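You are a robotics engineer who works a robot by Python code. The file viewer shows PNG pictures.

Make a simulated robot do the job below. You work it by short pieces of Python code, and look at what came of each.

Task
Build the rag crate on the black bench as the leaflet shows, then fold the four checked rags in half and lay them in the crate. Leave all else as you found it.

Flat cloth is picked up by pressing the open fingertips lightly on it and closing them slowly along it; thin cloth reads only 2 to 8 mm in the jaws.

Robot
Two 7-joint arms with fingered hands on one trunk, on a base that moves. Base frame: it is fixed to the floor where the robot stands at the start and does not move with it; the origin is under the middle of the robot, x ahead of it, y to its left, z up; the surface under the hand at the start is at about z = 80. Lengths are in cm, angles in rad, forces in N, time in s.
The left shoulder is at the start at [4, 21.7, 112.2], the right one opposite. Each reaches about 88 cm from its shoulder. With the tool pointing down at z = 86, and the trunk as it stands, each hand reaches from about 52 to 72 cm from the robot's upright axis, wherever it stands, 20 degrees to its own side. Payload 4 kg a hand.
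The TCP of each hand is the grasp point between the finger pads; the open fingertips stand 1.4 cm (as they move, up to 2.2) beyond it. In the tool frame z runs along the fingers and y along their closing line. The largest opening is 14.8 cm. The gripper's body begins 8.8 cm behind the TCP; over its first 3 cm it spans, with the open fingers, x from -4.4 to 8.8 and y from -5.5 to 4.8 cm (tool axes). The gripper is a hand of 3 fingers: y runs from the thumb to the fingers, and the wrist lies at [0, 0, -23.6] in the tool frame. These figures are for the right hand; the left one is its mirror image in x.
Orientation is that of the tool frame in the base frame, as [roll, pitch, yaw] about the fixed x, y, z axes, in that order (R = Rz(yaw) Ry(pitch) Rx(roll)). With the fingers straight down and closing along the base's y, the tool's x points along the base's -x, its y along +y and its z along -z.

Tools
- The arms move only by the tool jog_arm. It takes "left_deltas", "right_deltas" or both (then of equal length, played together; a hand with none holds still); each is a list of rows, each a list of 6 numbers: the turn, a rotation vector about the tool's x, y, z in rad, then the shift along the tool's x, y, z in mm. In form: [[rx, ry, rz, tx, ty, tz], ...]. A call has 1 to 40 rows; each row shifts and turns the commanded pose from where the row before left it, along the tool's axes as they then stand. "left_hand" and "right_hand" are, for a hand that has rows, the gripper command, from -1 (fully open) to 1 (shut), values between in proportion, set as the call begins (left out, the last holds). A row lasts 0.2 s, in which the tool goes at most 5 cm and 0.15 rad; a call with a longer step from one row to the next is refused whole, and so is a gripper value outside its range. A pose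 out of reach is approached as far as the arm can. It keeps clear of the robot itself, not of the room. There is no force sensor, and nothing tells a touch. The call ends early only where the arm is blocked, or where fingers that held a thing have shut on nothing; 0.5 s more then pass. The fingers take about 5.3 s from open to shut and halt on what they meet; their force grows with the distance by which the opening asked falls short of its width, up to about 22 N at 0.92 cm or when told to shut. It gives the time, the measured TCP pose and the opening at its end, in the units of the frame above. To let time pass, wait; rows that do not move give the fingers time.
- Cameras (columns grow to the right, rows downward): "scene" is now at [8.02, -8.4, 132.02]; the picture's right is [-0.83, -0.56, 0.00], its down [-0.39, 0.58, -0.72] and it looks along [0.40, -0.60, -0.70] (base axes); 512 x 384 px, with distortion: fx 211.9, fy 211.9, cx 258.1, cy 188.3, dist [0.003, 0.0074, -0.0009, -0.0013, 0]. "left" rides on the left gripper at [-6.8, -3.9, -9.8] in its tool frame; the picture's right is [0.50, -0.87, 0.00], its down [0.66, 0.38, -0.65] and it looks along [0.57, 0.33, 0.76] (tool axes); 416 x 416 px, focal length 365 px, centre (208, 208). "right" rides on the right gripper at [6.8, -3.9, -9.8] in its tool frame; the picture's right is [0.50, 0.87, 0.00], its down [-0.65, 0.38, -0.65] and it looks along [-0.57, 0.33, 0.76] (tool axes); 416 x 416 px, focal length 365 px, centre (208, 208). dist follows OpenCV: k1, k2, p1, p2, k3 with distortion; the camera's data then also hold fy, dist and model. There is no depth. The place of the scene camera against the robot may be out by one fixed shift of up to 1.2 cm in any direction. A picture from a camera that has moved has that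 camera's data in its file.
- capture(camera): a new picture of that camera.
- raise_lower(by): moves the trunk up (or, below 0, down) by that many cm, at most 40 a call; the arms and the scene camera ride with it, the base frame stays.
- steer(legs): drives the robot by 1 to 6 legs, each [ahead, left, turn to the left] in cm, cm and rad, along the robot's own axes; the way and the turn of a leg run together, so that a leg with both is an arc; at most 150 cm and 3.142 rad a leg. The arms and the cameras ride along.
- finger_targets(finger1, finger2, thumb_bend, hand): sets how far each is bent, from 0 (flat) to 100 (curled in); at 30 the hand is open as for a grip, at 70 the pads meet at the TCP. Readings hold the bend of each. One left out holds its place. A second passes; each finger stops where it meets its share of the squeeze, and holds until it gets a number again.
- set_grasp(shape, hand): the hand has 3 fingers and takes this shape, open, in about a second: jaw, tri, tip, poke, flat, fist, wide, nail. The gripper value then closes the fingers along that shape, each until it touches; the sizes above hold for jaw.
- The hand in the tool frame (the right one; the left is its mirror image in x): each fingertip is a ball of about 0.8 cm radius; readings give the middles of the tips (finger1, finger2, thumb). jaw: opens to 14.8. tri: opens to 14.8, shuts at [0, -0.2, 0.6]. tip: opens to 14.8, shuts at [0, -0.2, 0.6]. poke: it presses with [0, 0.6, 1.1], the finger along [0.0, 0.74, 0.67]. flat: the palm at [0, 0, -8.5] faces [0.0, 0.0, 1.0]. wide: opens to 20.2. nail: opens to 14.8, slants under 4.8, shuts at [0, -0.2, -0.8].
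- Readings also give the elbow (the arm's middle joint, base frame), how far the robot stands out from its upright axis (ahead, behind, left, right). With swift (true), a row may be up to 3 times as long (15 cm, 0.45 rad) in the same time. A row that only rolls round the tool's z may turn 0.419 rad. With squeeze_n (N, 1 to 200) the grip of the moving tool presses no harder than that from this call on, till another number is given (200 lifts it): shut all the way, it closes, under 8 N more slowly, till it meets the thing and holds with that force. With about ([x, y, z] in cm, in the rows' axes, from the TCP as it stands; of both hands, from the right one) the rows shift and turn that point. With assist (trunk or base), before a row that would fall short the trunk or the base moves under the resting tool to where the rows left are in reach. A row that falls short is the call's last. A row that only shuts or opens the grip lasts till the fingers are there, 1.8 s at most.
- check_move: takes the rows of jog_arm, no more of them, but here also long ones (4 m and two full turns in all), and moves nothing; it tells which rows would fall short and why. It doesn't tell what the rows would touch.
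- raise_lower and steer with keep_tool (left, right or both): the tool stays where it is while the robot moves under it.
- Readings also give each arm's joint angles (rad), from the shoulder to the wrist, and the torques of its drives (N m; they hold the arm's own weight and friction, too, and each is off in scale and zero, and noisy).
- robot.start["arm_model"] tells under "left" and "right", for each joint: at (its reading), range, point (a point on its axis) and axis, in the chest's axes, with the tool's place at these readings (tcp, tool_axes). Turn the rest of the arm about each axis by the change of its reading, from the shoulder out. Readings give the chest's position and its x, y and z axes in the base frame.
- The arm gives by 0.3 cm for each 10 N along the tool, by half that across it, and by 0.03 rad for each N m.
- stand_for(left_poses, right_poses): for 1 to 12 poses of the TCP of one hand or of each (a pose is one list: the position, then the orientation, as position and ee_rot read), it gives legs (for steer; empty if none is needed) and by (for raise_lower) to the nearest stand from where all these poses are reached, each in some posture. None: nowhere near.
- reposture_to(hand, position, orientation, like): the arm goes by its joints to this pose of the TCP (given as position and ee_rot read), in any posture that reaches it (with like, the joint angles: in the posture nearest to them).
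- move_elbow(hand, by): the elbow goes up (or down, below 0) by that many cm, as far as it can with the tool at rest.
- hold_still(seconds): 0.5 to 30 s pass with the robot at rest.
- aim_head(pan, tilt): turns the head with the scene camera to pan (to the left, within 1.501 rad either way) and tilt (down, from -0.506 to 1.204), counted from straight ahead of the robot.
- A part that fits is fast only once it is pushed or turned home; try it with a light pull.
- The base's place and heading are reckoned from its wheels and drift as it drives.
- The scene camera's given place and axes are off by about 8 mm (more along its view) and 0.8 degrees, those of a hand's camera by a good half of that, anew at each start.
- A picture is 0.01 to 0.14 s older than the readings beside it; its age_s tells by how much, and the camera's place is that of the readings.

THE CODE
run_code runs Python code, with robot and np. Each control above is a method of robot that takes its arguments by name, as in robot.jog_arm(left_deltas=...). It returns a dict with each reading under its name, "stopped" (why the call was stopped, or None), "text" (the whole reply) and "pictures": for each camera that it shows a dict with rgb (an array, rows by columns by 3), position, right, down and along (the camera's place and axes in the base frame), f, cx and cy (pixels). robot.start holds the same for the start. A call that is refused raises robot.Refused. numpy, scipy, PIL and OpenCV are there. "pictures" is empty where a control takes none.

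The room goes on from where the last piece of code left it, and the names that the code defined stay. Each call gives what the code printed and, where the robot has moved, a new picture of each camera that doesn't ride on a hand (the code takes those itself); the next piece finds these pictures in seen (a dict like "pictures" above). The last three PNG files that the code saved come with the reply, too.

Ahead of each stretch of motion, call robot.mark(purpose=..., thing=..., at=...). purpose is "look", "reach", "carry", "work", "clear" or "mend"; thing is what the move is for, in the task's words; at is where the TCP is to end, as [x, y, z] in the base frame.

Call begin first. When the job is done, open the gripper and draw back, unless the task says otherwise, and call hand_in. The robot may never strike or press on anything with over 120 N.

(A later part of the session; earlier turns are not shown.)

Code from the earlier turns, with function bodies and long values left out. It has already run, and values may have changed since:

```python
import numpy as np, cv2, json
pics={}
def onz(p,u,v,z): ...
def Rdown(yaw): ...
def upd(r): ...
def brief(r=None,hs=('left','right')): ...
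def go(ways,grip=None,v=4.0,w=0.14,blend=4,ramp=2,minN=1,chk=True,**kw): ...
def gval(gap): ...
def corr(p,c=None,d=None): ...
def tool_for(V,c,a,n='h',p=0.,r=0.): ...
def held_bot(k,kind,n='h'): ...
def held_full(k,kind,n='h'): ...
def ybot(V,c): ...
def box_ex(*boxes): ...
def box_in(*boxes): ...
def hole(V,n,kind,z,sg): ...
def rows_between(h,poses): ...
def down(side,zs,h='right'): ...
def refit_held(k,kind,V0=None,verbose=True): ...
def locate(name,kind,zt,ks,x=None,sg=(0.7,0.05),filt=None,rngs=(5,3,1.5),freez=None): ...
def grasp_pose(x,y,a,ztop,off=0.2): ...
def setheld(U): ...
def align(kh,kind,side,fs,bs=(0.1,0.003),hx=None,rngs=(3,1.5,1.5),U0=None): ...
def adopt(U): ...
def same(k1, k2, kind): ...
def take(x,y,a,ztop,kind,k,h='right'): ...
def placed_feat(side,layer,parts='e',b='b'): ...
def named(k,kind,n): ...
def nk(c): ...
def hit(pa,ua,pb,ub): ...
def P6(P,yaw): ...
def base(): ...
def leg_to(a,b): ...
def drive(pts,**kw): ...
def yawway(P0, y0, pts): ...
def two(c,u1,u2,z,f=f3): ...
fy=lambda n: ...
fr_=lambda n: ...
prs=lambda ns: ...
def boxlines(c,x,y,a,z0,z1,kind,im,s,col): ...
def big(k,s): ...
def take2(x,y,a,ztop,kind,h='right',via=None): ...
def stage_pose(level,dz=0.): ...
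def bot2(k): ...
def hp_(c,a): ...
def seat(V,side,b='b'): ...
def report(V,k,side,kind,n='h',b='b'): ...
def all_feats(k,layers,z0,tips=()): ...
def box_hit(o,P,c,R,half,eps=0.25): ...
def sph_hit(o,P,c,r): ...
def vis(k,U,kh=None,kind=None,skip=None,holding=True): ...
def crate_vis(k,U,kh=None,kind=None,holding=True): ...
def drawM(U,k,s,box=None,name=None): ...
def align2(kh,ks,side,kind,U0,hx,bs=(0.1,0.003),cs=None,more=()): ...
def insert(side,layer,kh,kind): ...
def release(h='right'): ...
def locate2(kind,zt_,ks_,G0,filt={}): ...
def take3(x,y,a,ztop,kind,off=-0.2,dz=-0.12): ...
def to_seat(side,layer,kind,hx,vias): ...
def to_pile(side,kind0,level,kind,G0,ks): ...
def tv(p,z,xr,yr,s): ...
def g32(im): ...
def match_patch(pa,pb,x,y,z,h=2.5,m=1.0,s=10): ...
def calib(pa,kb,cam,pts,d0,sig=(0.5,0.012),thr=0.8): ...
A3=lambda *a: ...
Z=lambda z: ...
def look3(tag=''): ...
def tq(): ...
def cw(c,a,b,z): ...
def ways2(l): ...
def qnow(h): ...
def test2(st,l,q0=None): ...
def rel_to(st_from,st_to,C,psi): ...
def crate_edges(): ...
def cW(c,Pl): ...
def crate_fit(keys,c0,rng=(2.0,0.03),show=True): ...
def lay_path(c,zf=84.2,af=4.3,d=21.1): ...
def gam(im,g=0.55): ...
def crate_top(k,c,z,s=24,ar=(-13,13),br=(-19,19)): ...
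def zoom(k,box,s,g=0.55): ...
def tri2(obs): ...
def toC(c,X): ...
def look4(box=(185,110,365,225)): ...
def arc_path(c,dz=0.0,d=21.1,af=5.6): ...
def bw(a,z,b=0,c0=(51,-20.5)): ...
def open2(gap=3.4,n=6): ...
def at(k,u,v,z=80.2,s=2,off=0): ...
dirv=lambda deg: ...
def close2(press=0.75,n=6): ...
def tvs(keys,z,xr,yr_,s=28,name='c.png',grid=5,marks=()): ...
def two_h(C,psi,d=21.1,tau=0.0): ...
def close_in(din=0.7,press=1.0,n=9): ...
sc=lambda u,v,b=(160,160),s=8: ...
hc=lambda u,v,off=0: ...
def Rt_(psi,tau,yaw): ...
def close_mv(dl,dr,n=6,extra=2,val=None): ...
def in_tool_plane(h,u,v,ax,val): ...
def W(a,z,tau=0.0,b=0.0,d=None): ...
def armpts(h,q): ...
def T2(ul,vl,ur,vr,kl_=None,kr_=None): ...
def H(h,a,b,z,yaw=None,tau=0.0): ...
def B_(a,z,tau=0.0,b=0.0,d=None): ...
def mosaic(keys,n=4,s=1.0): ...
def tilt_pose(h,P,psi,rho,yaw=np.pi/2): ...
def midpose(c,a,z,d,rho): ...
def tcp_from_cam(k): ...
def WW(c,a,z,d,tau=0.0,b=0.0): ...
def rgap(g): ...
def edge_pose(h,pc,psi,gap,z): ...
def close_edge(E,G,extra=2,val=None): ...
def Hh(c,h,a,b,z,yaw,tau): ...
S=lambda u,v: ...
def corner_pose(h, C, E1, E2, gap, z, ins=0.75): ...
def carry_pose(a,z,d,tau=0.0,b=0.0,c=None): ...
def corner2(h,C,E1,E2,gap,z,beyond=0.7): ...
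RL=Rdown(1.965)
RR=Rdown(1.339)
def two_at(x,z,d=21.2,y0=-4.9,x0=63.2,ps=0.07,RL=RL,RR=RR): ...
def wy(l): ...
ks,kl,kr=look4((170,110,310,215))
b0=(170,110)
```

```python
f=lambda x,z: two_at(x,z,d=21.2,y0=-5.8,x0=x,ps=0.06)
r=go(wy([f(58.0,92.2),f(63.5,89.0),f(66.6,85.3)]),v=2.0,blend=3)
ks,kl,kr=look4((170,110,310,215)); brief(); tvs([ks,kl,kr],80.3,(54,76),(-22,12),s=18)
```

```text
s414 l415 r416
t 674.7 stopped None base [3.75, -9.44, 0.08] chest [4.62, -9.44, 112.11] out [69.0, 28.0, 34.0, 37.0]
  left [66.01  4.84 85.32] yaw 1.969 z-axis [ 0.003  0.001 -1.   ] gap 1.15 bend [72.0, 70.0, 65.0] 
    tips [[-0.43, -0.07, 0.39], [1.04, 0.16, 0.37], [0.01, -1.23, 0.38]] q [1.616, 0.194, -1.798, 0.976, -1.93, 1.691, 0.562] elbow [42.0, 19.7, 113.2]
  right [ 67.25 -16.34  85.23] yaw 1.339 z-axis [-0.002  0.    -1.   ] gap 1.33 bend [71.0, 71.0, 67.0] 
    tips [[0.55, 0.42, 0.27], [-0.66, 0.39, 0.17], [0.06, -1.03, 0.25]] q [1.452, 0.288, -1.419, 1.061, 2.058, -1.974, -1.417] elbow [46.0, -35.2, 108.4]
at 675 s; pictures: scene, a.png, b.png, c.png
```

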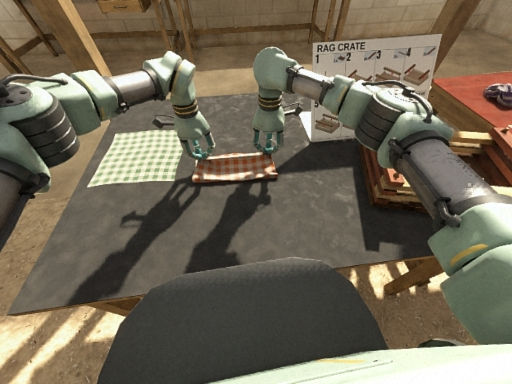

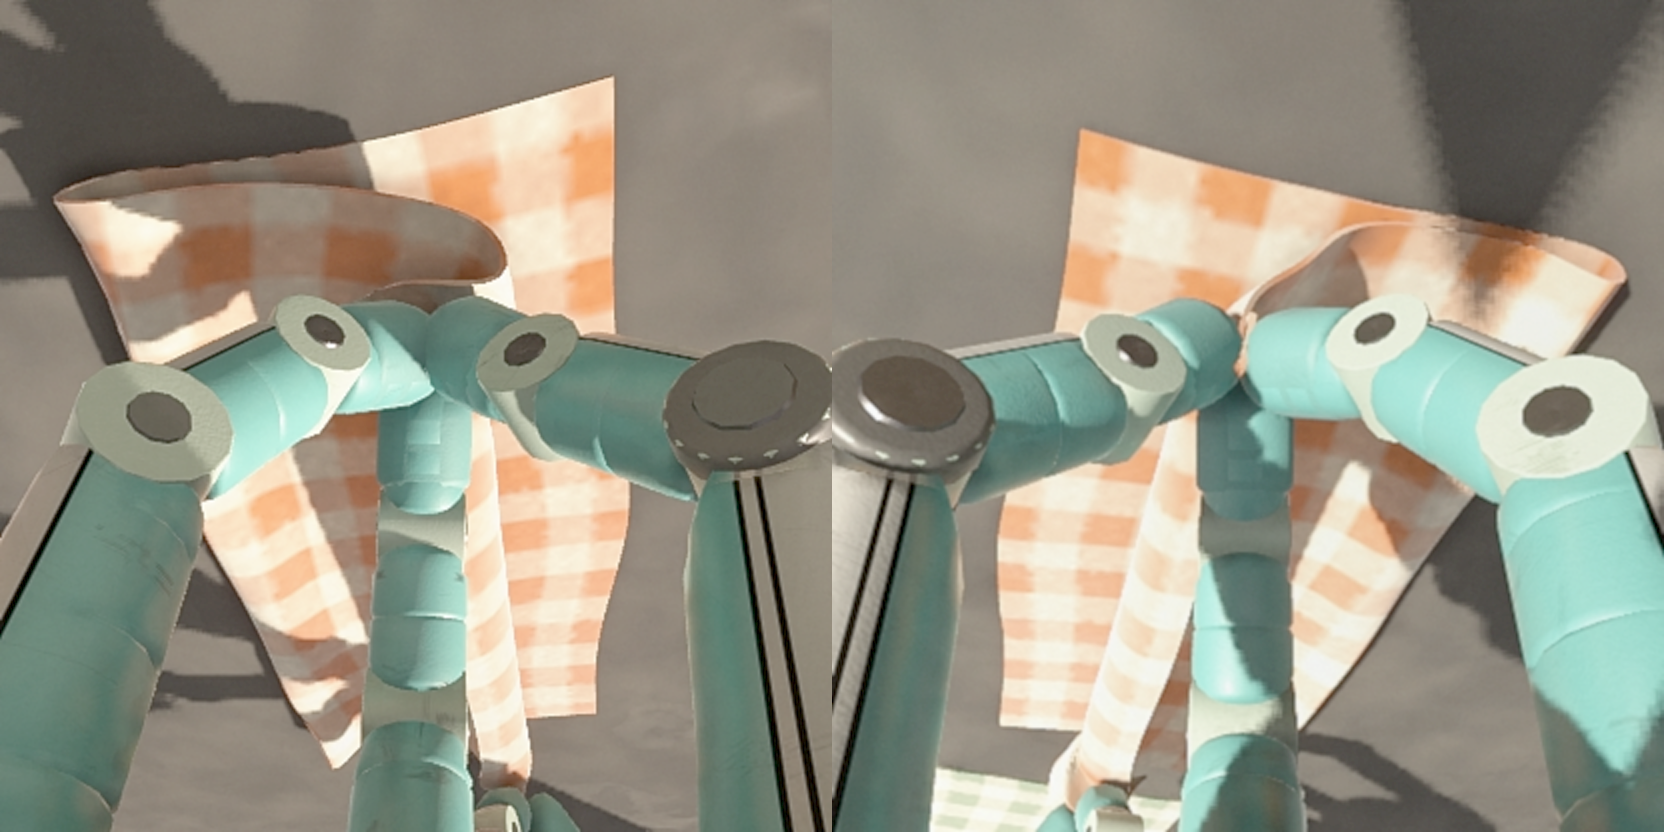

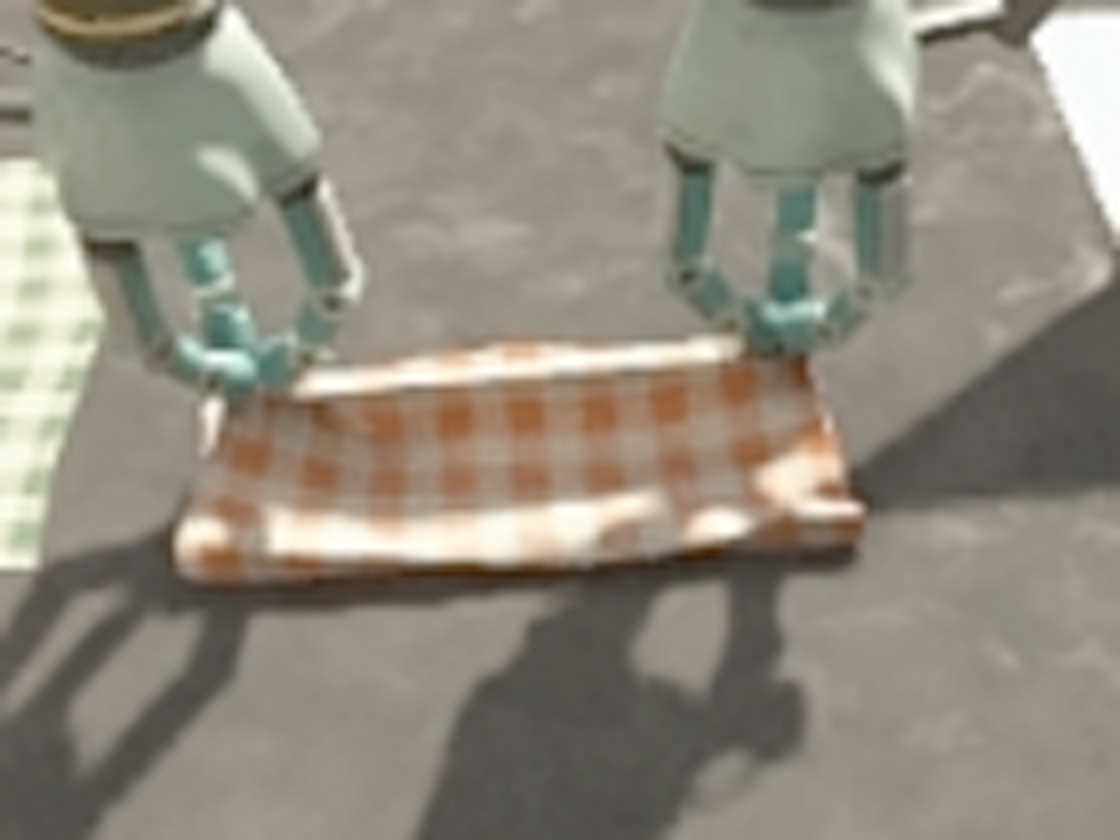

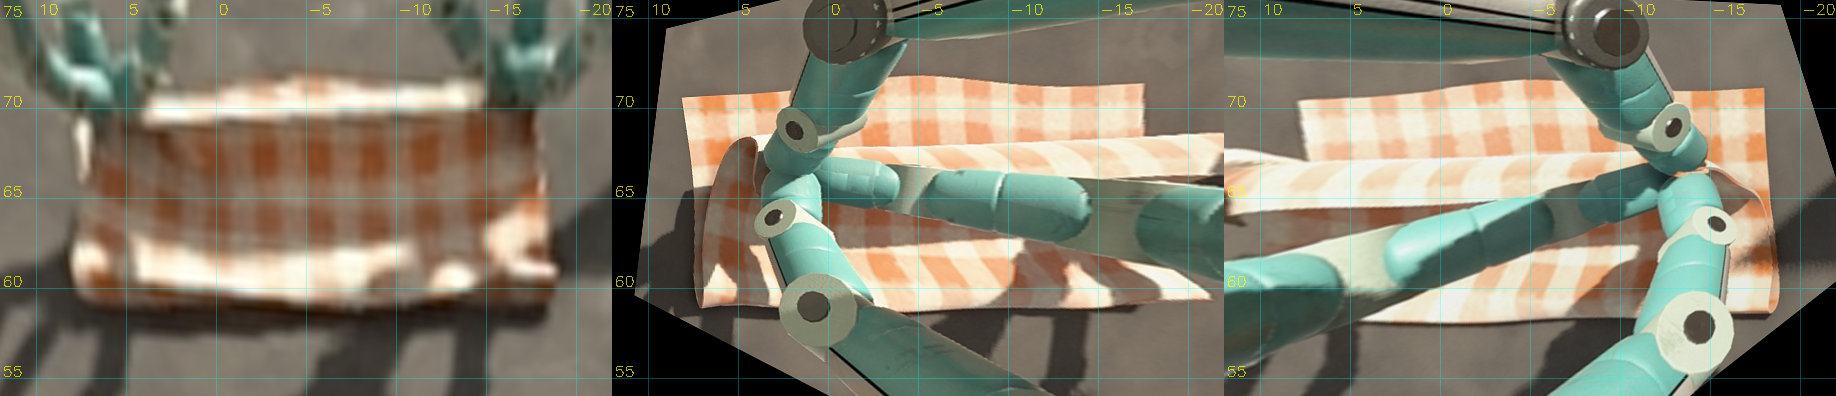

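```python
r=go({'left':[(A3(69.2,5.0,83.7),RL)],'right':[(A3(69.7,-16.5,83.7),RR)]},v=1.0)
ks,kl,kr=look4((170,110,310,215)); brief(); tvs([ks,kl,kr],80.3,(54,76),(-22,12),s=18)
```

```text
s417 l418 r419
t 676.3 stopped None base [3.75, -9.44, 0.08] chest [4.64, -9.46, 112.11] out [72.0, 28.0, 28.0, 34.0]
  left [69.32  4.86 83.66] yaw 1.967 z-axis [-0.004 -0.004 -1.   ] gap 1.15 bend [72.0, 70.0, 65.0] 
    tips [[-0.43, -0.07, 0.39], [1.04, 0.16, 0.37], [-0.01, -1.1, 0.3]] q [1.562, 0.045, -1.815, 0.597, -1.892, 1.709, 0.326] elbow [42.7, 14.3, 111.1]
  right [ 69.72 -16.51  83.66] yaw 1.339 z-axis [-0.001  0.002 -1.   ] gap 1.33 bend [71.0, 71.0, 67.0] 
    tips [[0.55, 0.42, 0.27], [-0.66, 0.39, 0.17], [0.06, -1.03, 0.25]] q [1.429, 0.215, -1.388, 0.855, 1.993, -1.937, -1.569] elbow [46.1, -32.5, 107.6]
at 676 s; pictures: scene, a.png, b.png, c.png
```

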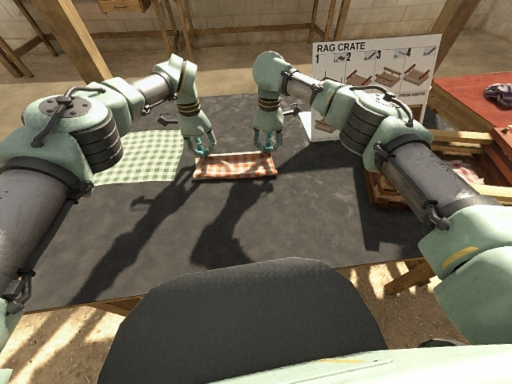

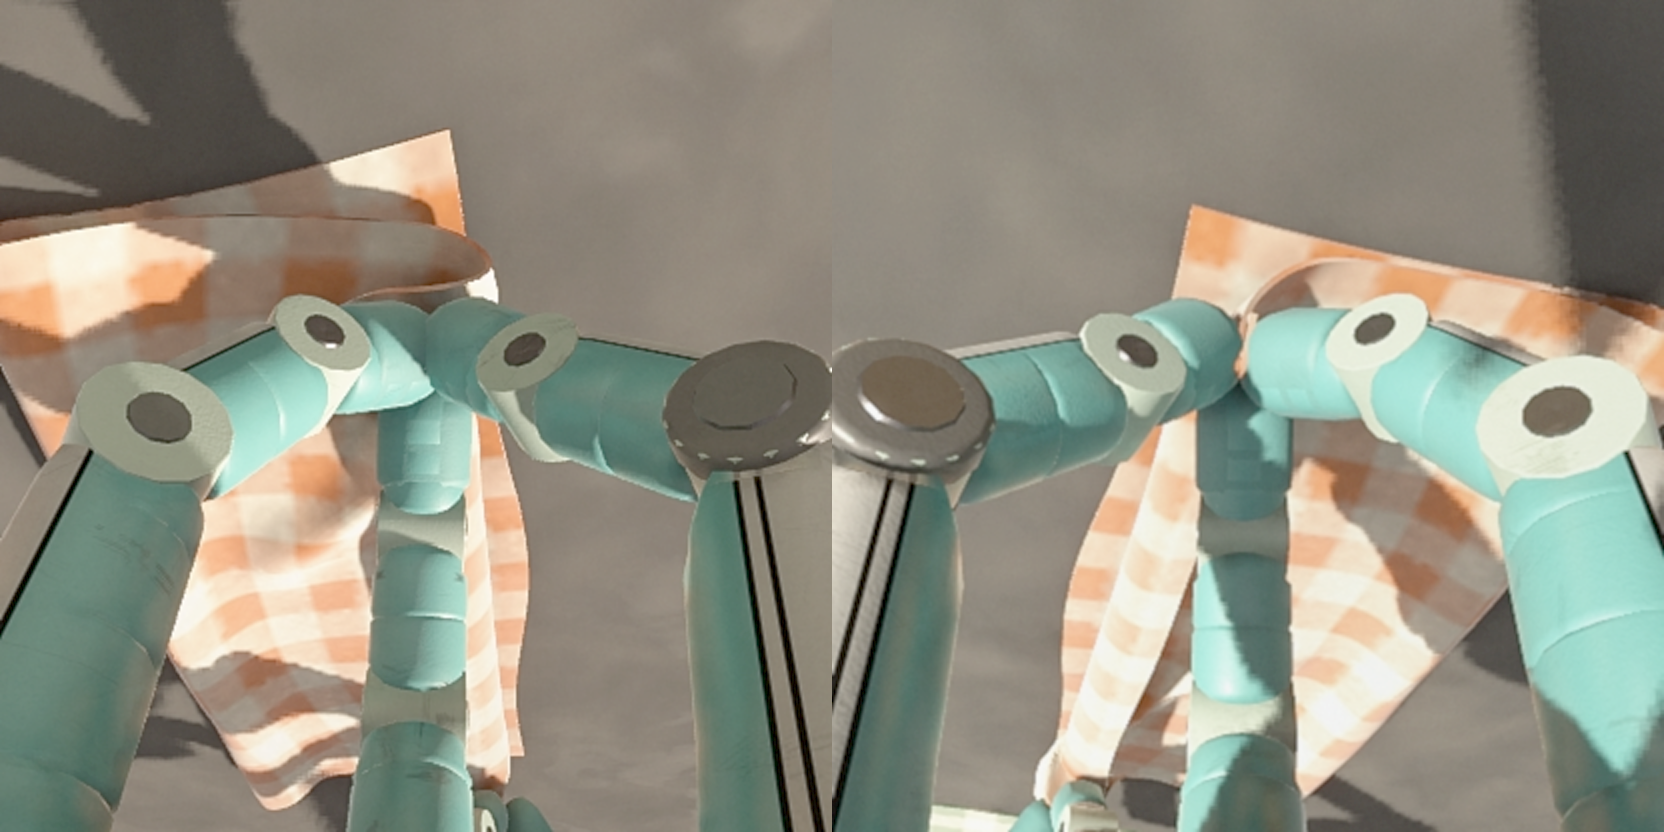

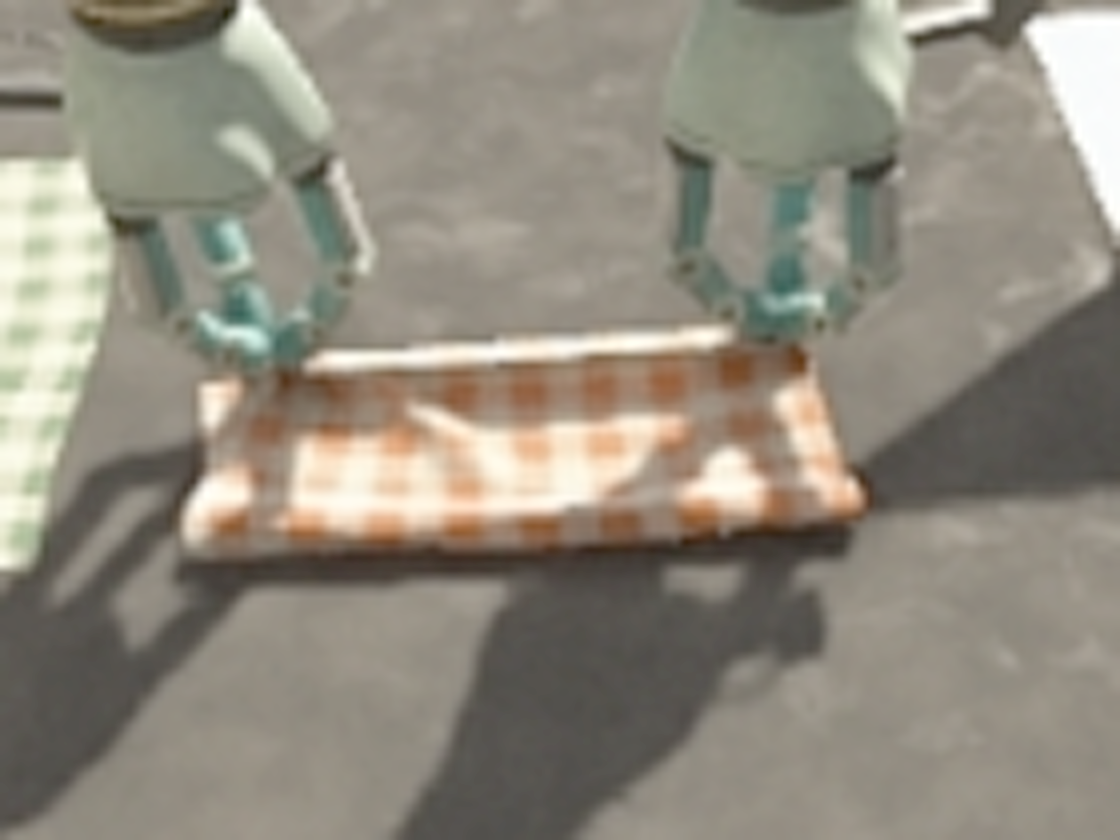

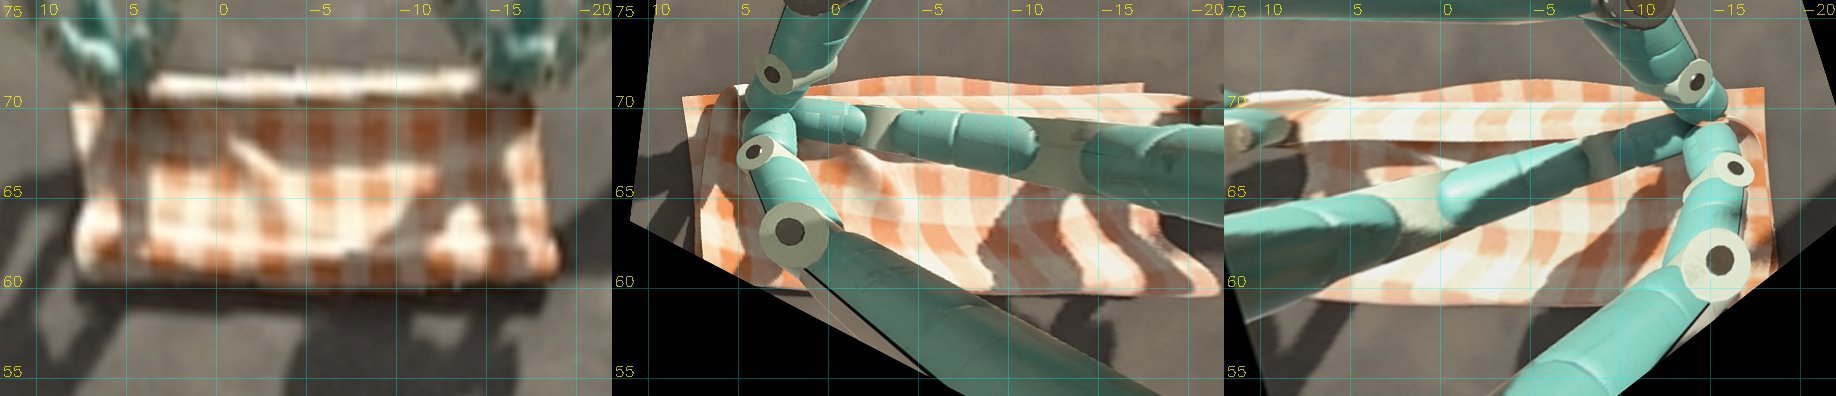

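```python
robot.mark(purpose='clear',thing='orange checked rag',at=[69.3,4.9,84.3])
rows=[[0]*6]*2+[[0,0,0,0,0,-1.5]]*3
r=upd(robot.jog_arm(left_deltas=rows,right_deltas=rows,left_hand=gval(3.2),right_hand=gval(3.2),squeeze_n=12))
ks,kl,kr=look4((170,110,310,215)); brief(); tvs([ks,kl,kr],80.5,(54,76),(-22,12),s=18)
```

```text
s420 l421 r422
t 679.3 stopped None base [3.75, -9.44, 0.08] chest [4.62, -9.43, 112.11] out [73.0, 28.0, 29.0, 34.0]
  left [69.16  5.14 84.17] yaw 1.967 z-axis [-0.001 -0.001 -1.   ] gap 3.11 bend [61.0, 61.0, 62.0] 
    tips [[-2.1, 1.25, 0.6], [2.09, 1.2, 0.63], [0.0, -2.39, 0.64]] q [1.574, 0.065, -1.815, 0.637, -1.895, 1.709, 0.347] elbow [42.6, 15.0, 111.6]
  right [ 69.64 -16.61  84.2 ] yaw 1.341 z-axis [ 0.002 -0.    -1.   ] gap 3.01 bend [61.0, 61.0, 62.0] 
    tips [[2.13, 1.21, 0.59], [-2.1, 1.12, 0.53], [0.04, -2.37, 0.64]] q [1.438, 0.22, -1.388, 0.871, 2.002, -1.95, -1.555] elbow [46.1, -32.7, 107.9]
at 679 s; pictures: scene, a.png, b.png, c.png
```

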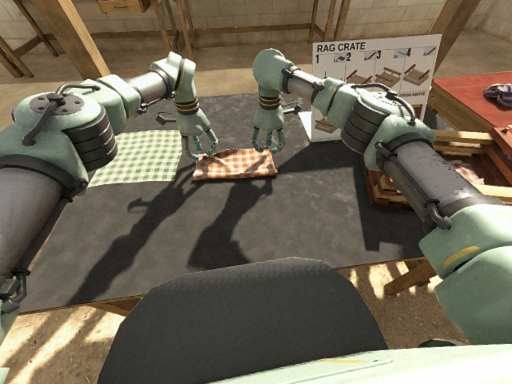

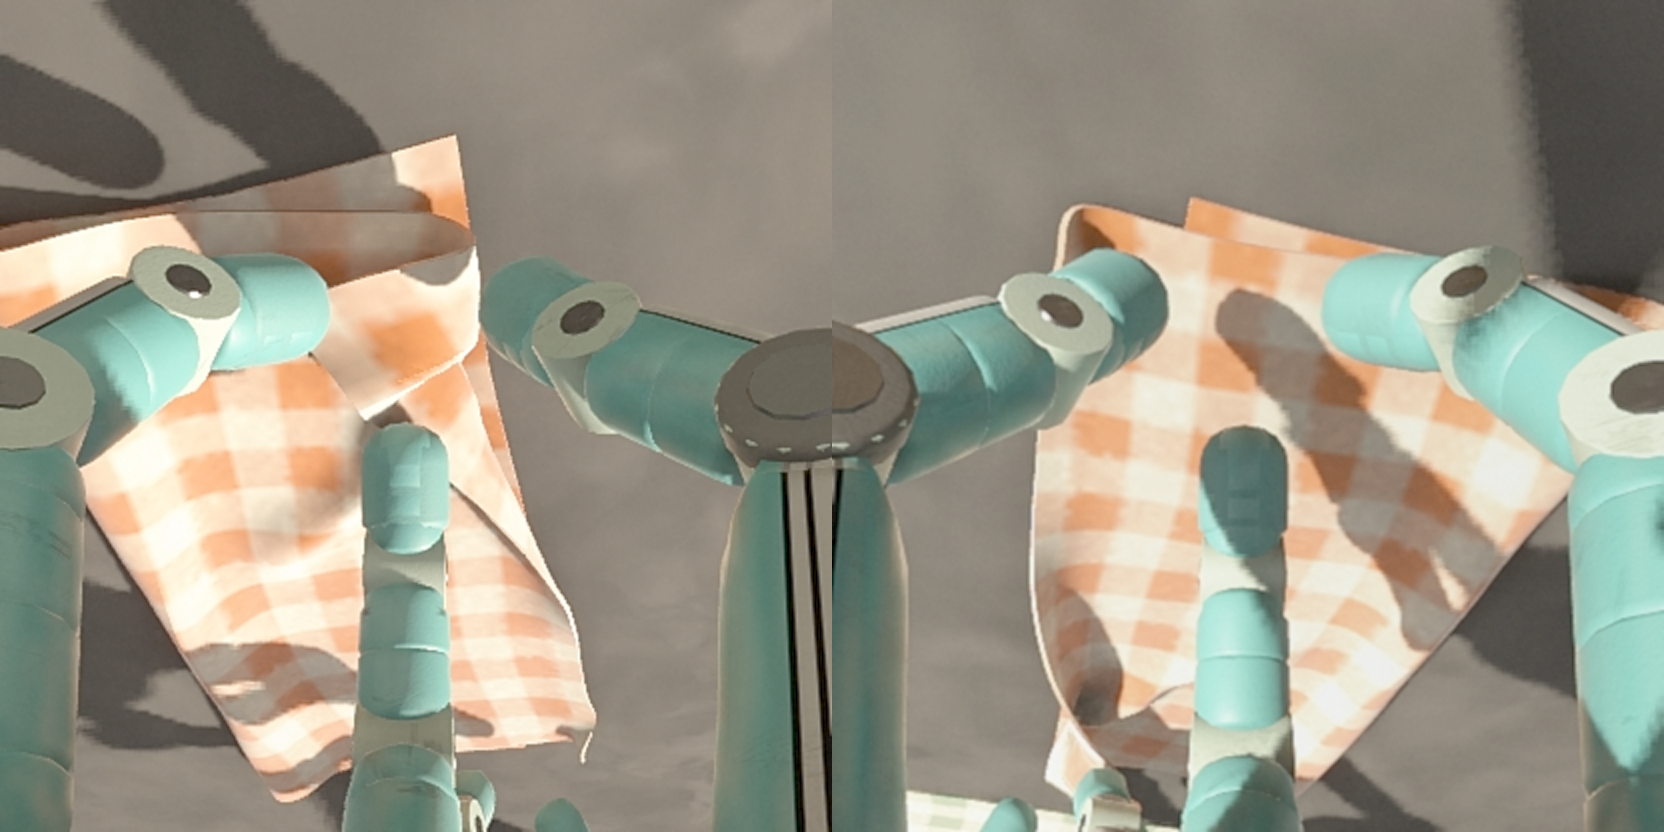

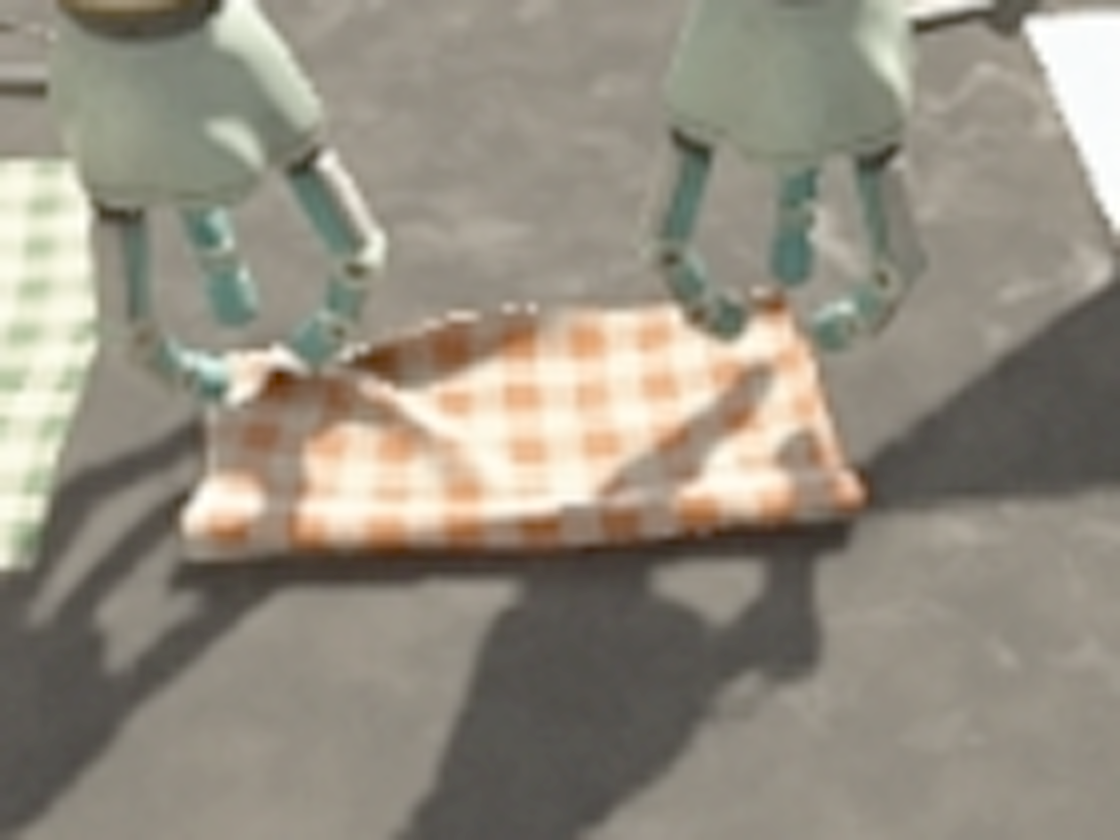

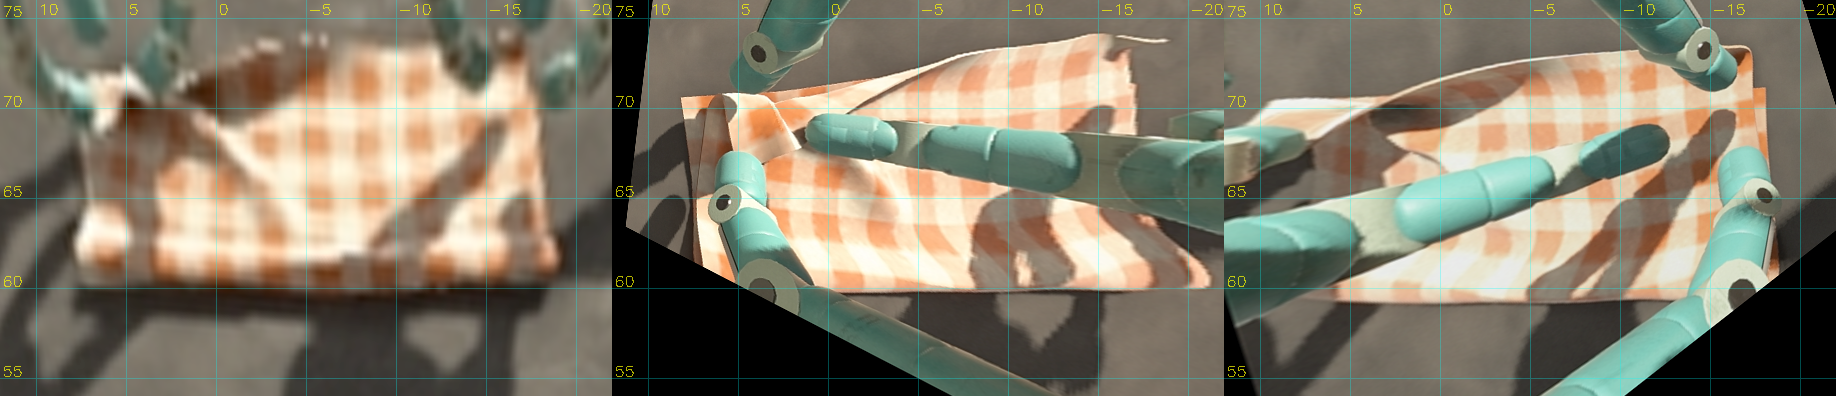

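```python
robot.mark(purpose='work',thing='orange checked rag',at=[74.0,5.5,85.5])
yl_=1.967-0.06
r=go({'left':[(A3(71.5,5.3,84.1),Rt_(0.06,0.13,yl_)),(A3(74.0,5.5,84.6),Rt_(0.06,0.26,yl_)),(A3(74.8,5.5,87.5),Rt_(0.06,0.3,yl_))],
      'right':[(A3(69.3,-16.5,87.5),RR)]},v=1.2,blend=1.5)
ks,kl,kr=look4((170,110,310,215)); brief(); tvs([ks,kl,kr],80.5,(54,78),(-22,12),s=18)
```

```text
s423 l424 r425
t 682.3 stopped None base [3.75, -9.44, 0.08] chest [4.63, -9.43, 112.11] out [77.0, 28.0, 31.0, 35.0]
  left [74.74  5.41 87.44] yaw 1.952 z-axis [ 0.293  0.018 -0.956] gap 3.11 bend [61.0, 61.0, 62.0] 
    tips [[-2.1, 1.25, 0.6], [2.09, 1.2, 0.63], [0.0, -2.39, 0.64]] q [1.611, 0.134, -1.773, 0.81, -2.011, 1.442, 0.602] elbow [42.4, 17.5, 113.1]
  right [ 69.34 -16.45  87.45] yaw 1.339 z-axis [ 0.002 -0.    -1.   ] gap 3.01 bend [61.0, 61.0, 62.0] 
    tips [[2.13, 1.21, 0.59], [-2.1, 1.12, 0.53], [0.04, -2.37, 0.64]] q [1.487, 0.232, -1.384, 0.906, 2.072, -2.021, -1.491] elbow [46.3, -33.1, 109.7]
at 682 s; pictures: scene, a.png, b.png, c.png
```

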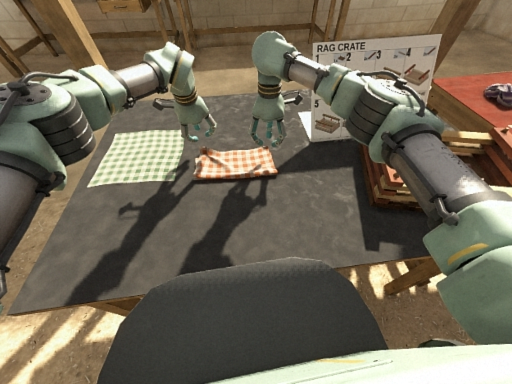

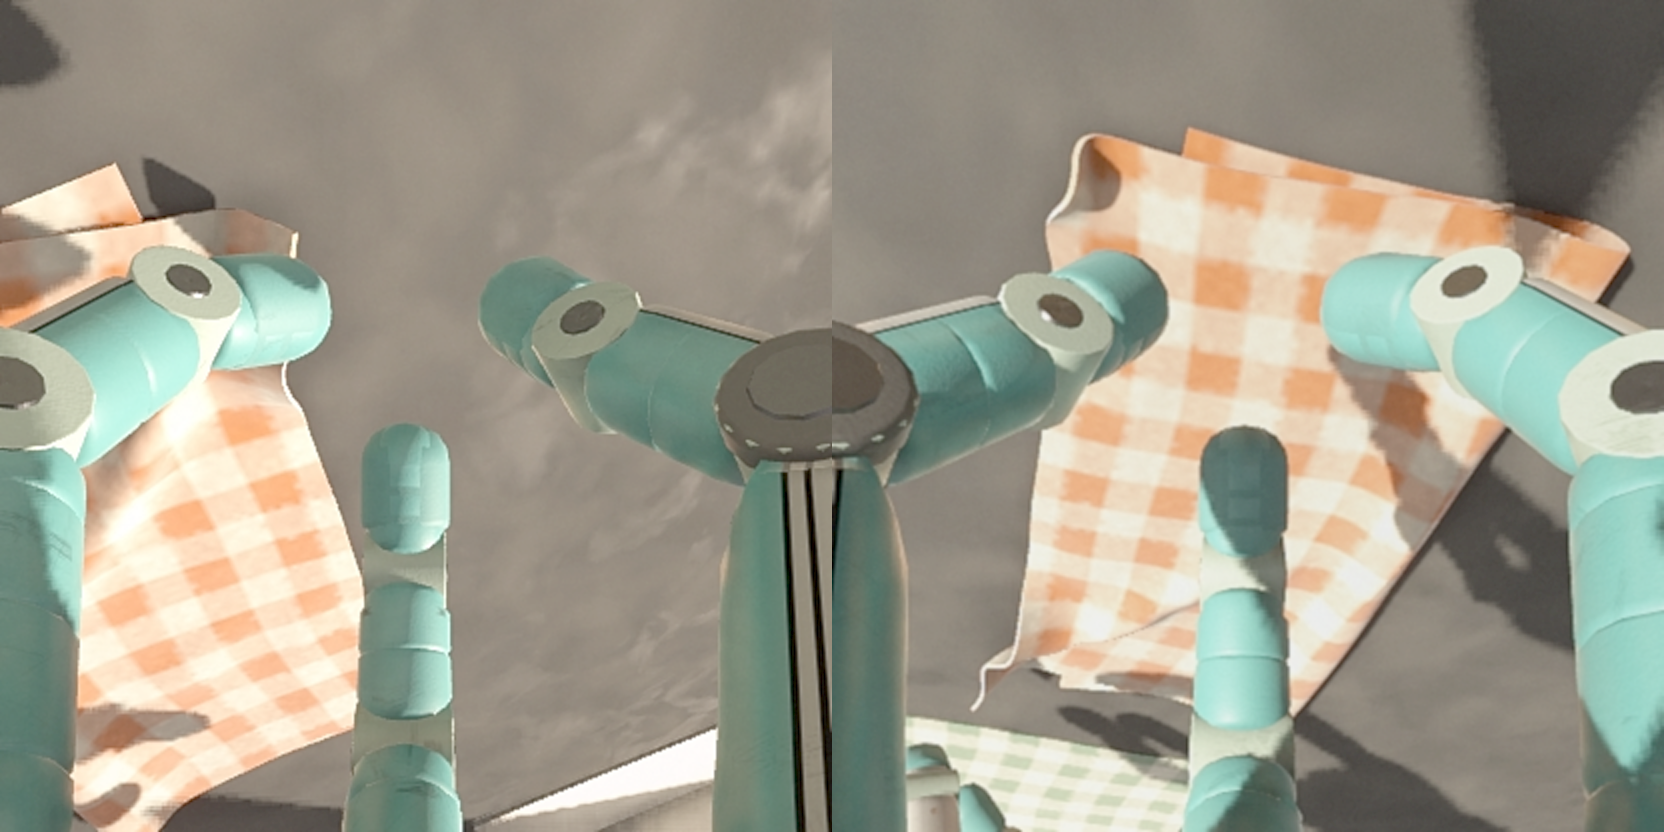

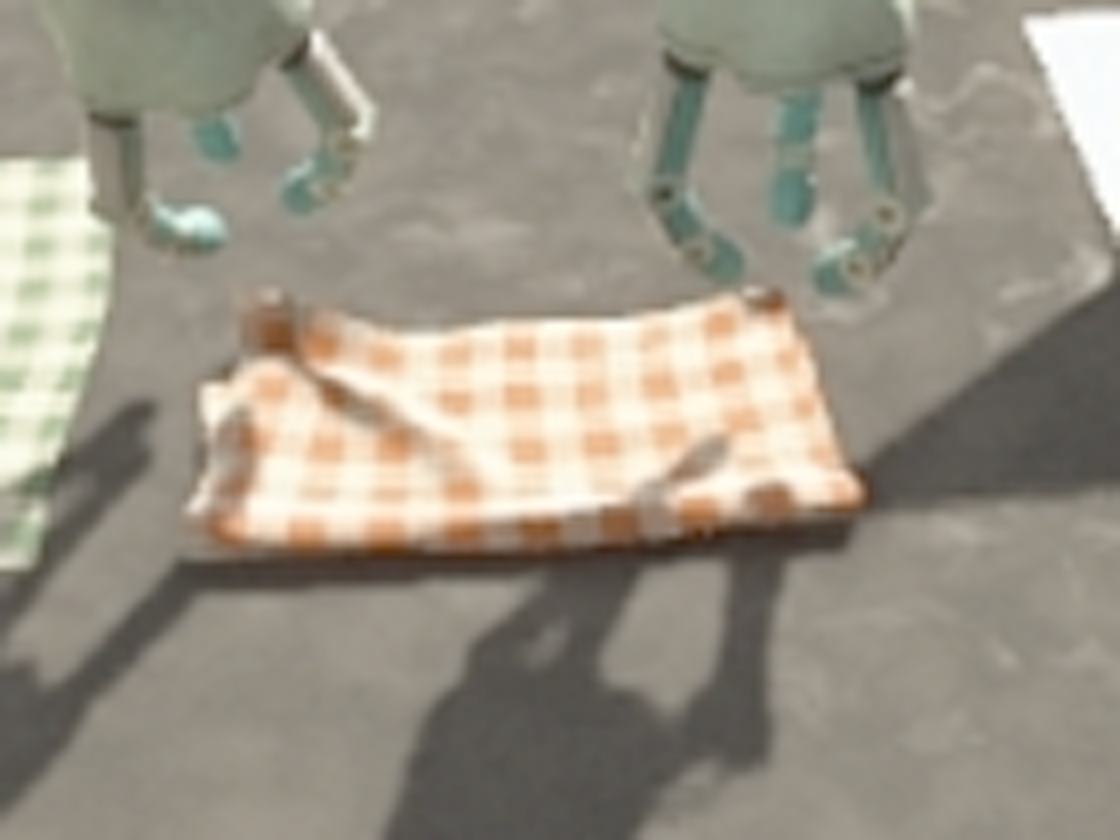

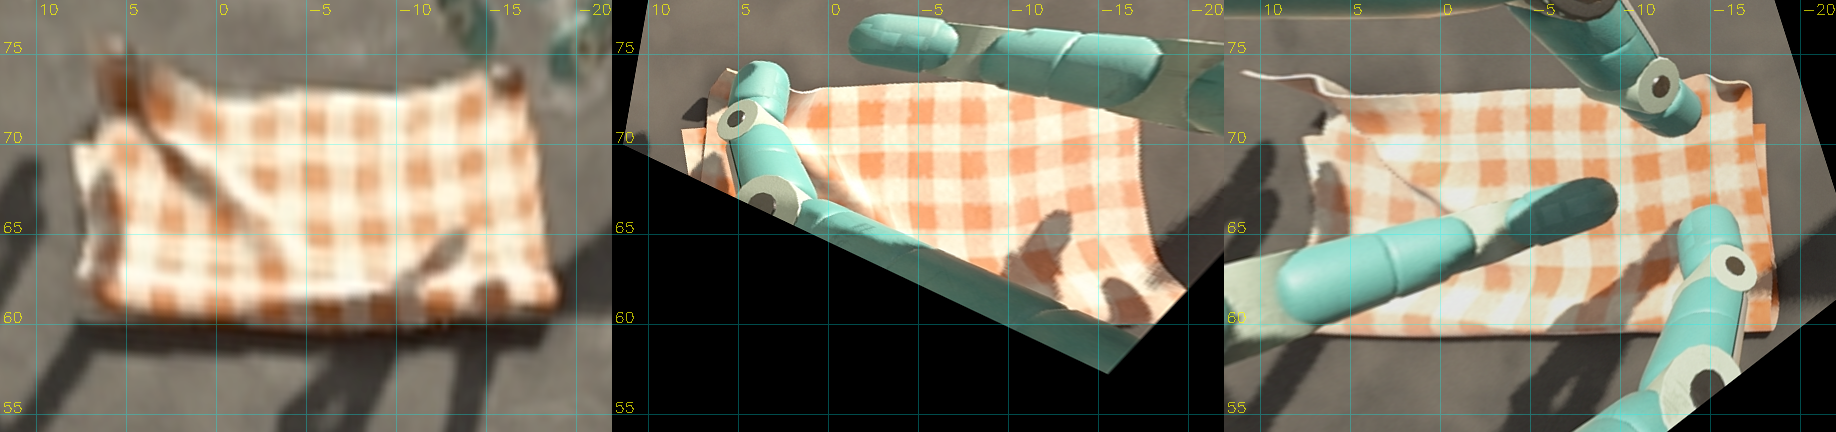

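```python
ps=-0.027; Rb=Rt_(ps,0.06,np.pi/2)
robot.mark(purpose='reach',thing='orange checked rag (folded)',at=[60.7,4.1,81.6])
r=go({'left':[(A3(66,4.6,88.0),Rt_(ps,0.15,np.radians(100))),(A3(60.8,4.1,85.0),Rb)],'right':[(A3(64,-15.8,87.5),Rt_(ps,0.03,np.radians(84))),(A3(60.2,-15.2,85.0),Rb)]},grip={'left':gval(4.3),'right':gval(4.3)},v=2.5,blend=3)
ks,kl,kr=look4((170,120,310,215)); brief(); tvs([kl,kr],81.0,(54,72),(-22,12),s=26,grid=2)
```

```text
s426 l427 r428
t 685.1 stopped None base [3.75, -9.44, 0.08] chest [4.57, -9.43, 112.11] out [65.0, 28.0, 38.0, 41.0]
  left [60.86  4.1  84.99] yaw 1.547 z-axis [ 0.065  0.002 -0.998] gap 4.27 bend [58.0, 58.0, 59.0] 
    tips [[-2.59, 1.46, 0.62], [2.56, 1.52, 0.65], [0.06, -3.02, 0.55]] q [1.662, 0.33, -1.841, 1.396, -1.962, 1.562, 0.483] elbow [40.6, 24.5, 114.6]
  right [ 60.24 -15.26  85.01] yaw 1.543 z-axis [ 0.056 -0.002 -0.998] gap 4.06 bend [58.0, 58.0, 59.0] 
    tips [[2.49, 1.48, 0.63], [-2.59, 1.5, 0.61], [-0.01, -2.88, 0.53]] q [1.421, 0.415, -1.433, 1.524, 2.023, -1.977, -1.29] elbow [45.0, -39.8, 107.4]
at 685 s; pictures: scene, a.png, b.png, c.png
```

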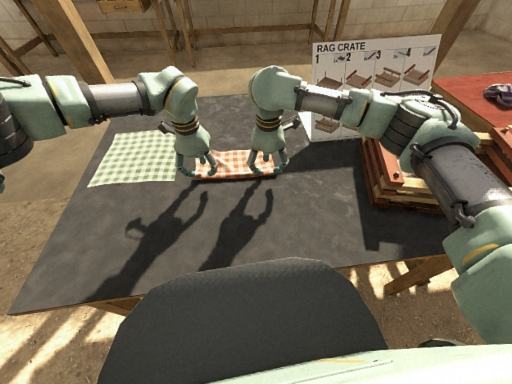

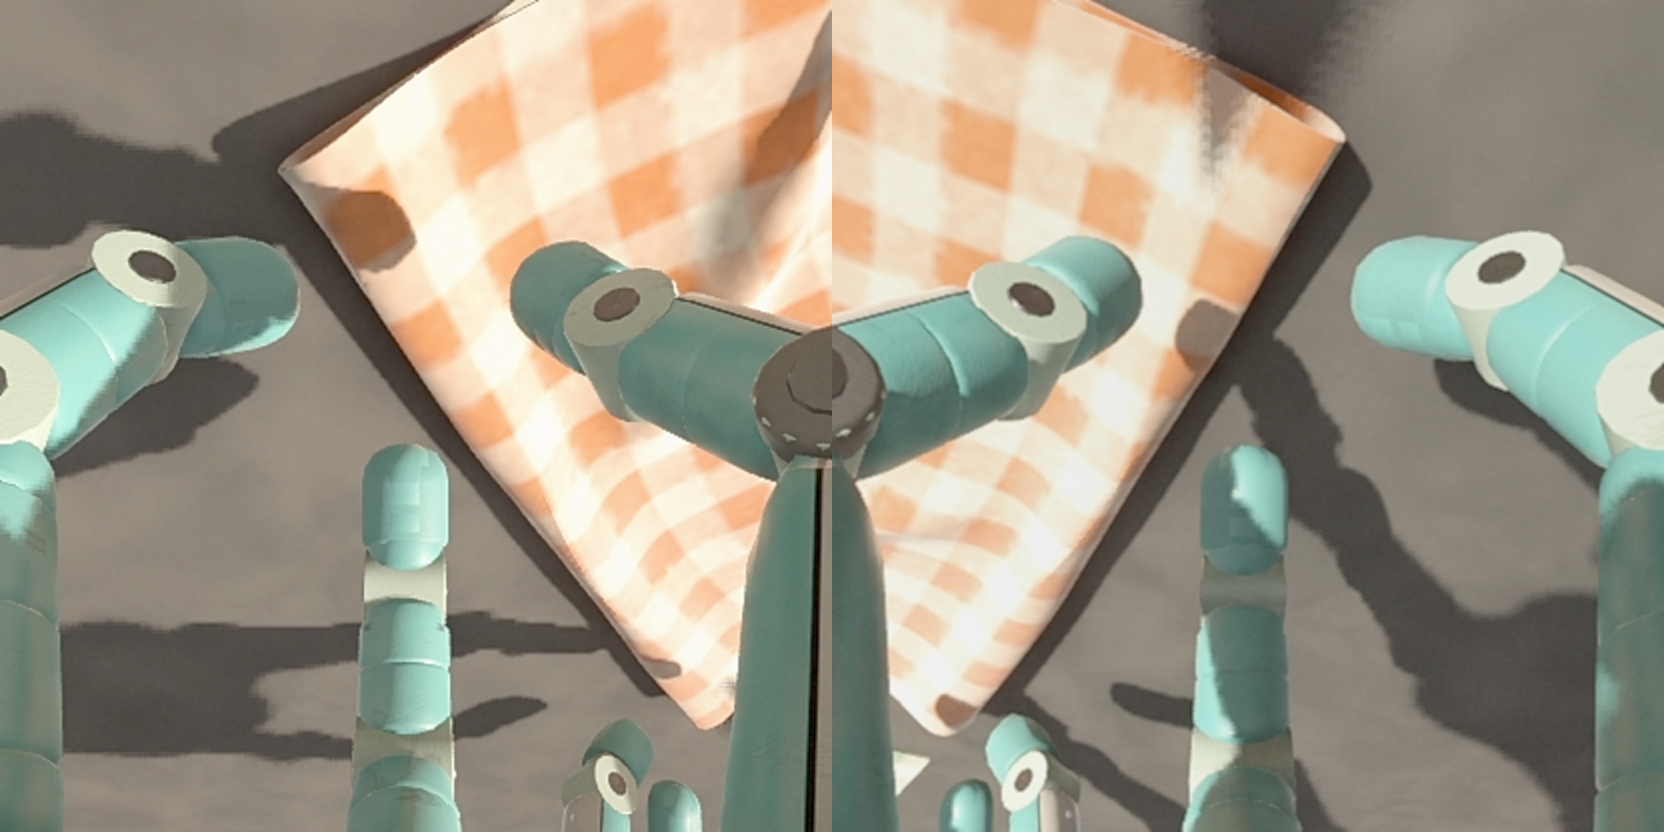

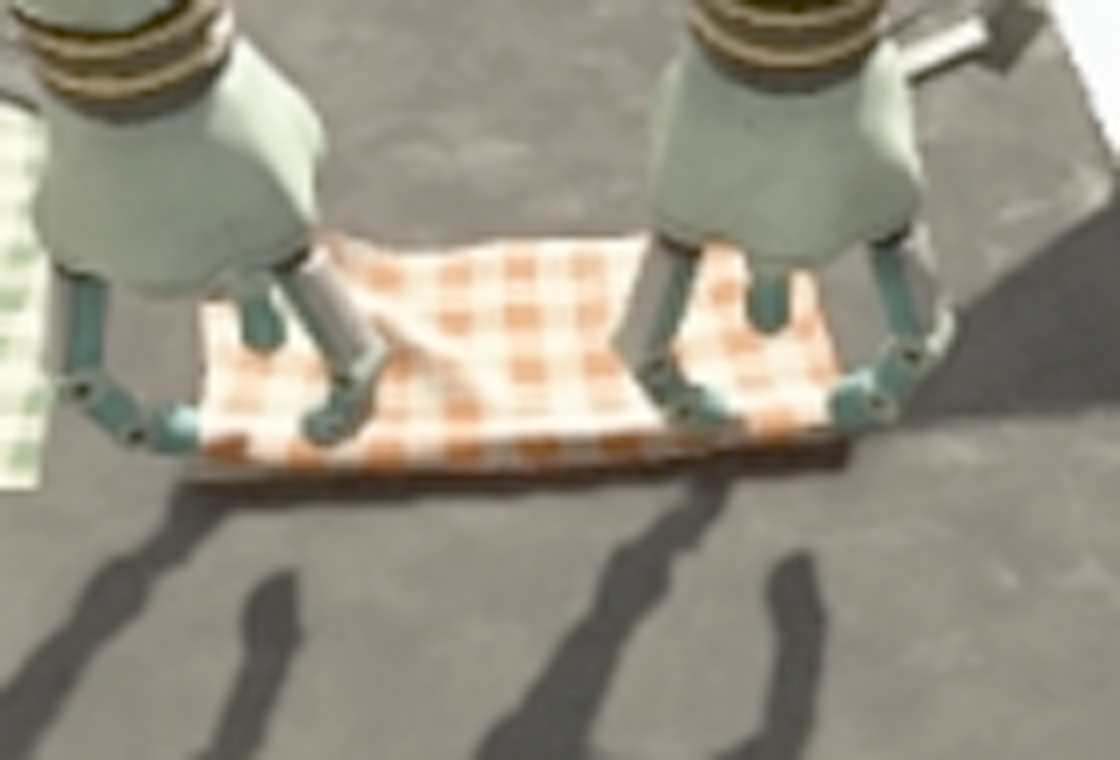

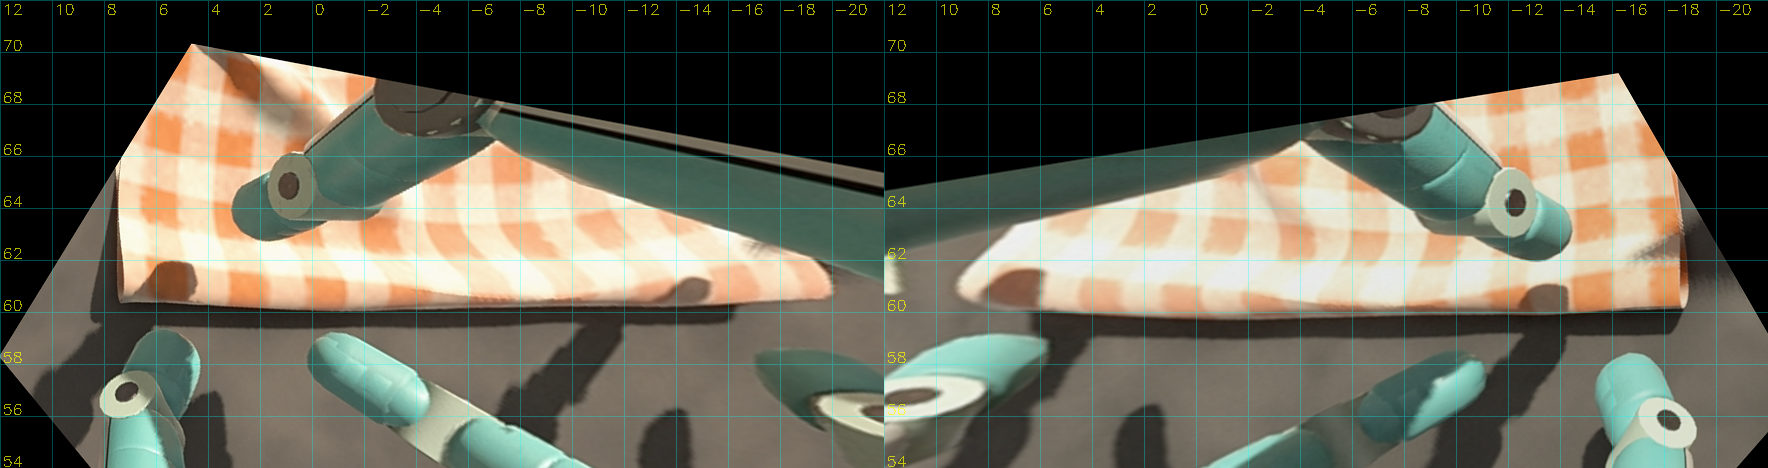

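```python
Rb=Rt_(-0.012,0.06,np.pi/2)
r=go({'left':[(A3(60.9,4.0,83.5),Rb),(A3(60.9,4.0,81.58),Rb)],'right':[(A3(60.65,-15.4,83.5),Rb),(A3(60.65,-15.4,81.55),Rb)]},v=1.0,blend=1)
brief(); ks,kl,kr=look4((170,120,310,215))
```

```text
t 686.8 stopped None base [3.74, -9.44, 0.08] chest [4.5, -9.44, 112.12] out [65.0, 28.0, 38.0, 40.0]
  left [60.88  3.97 81.73] yaw 1.555 z-axis [ 0.062 -0.006 -0.998] gap 4.3 bend [58.0, 58.0, 59.0] 
    tips [[-2.59, 1.46, 0.62], [2.56, 1.52, 0.65], [0.06, -3.02, 0.55]] q [1.599, 0.321, -1.847, 1.372, -1.983, 1.511, 0.508] elbow [40.8, 24.3, 112.4]
  right [ 60.64 -15.39  81.68] yaw 1.561 z-axis [ 0.061 -0.001 -0.998] gap 4.06 bend [58.0, 58.0, 59.0] 
    tips [[2.49, 1.48, 0.63], [-2.59, 1.5, 0.61], [-0.01, -2.88, 0.53]] q [1.349, 0.408, -1.421, 1.491, 1.93, -1.932, -1.358] elbow [44.6, -39.5, 105.0]
s429 l430 r431
at 687 s; pictures: scene, a.png, b.png
```

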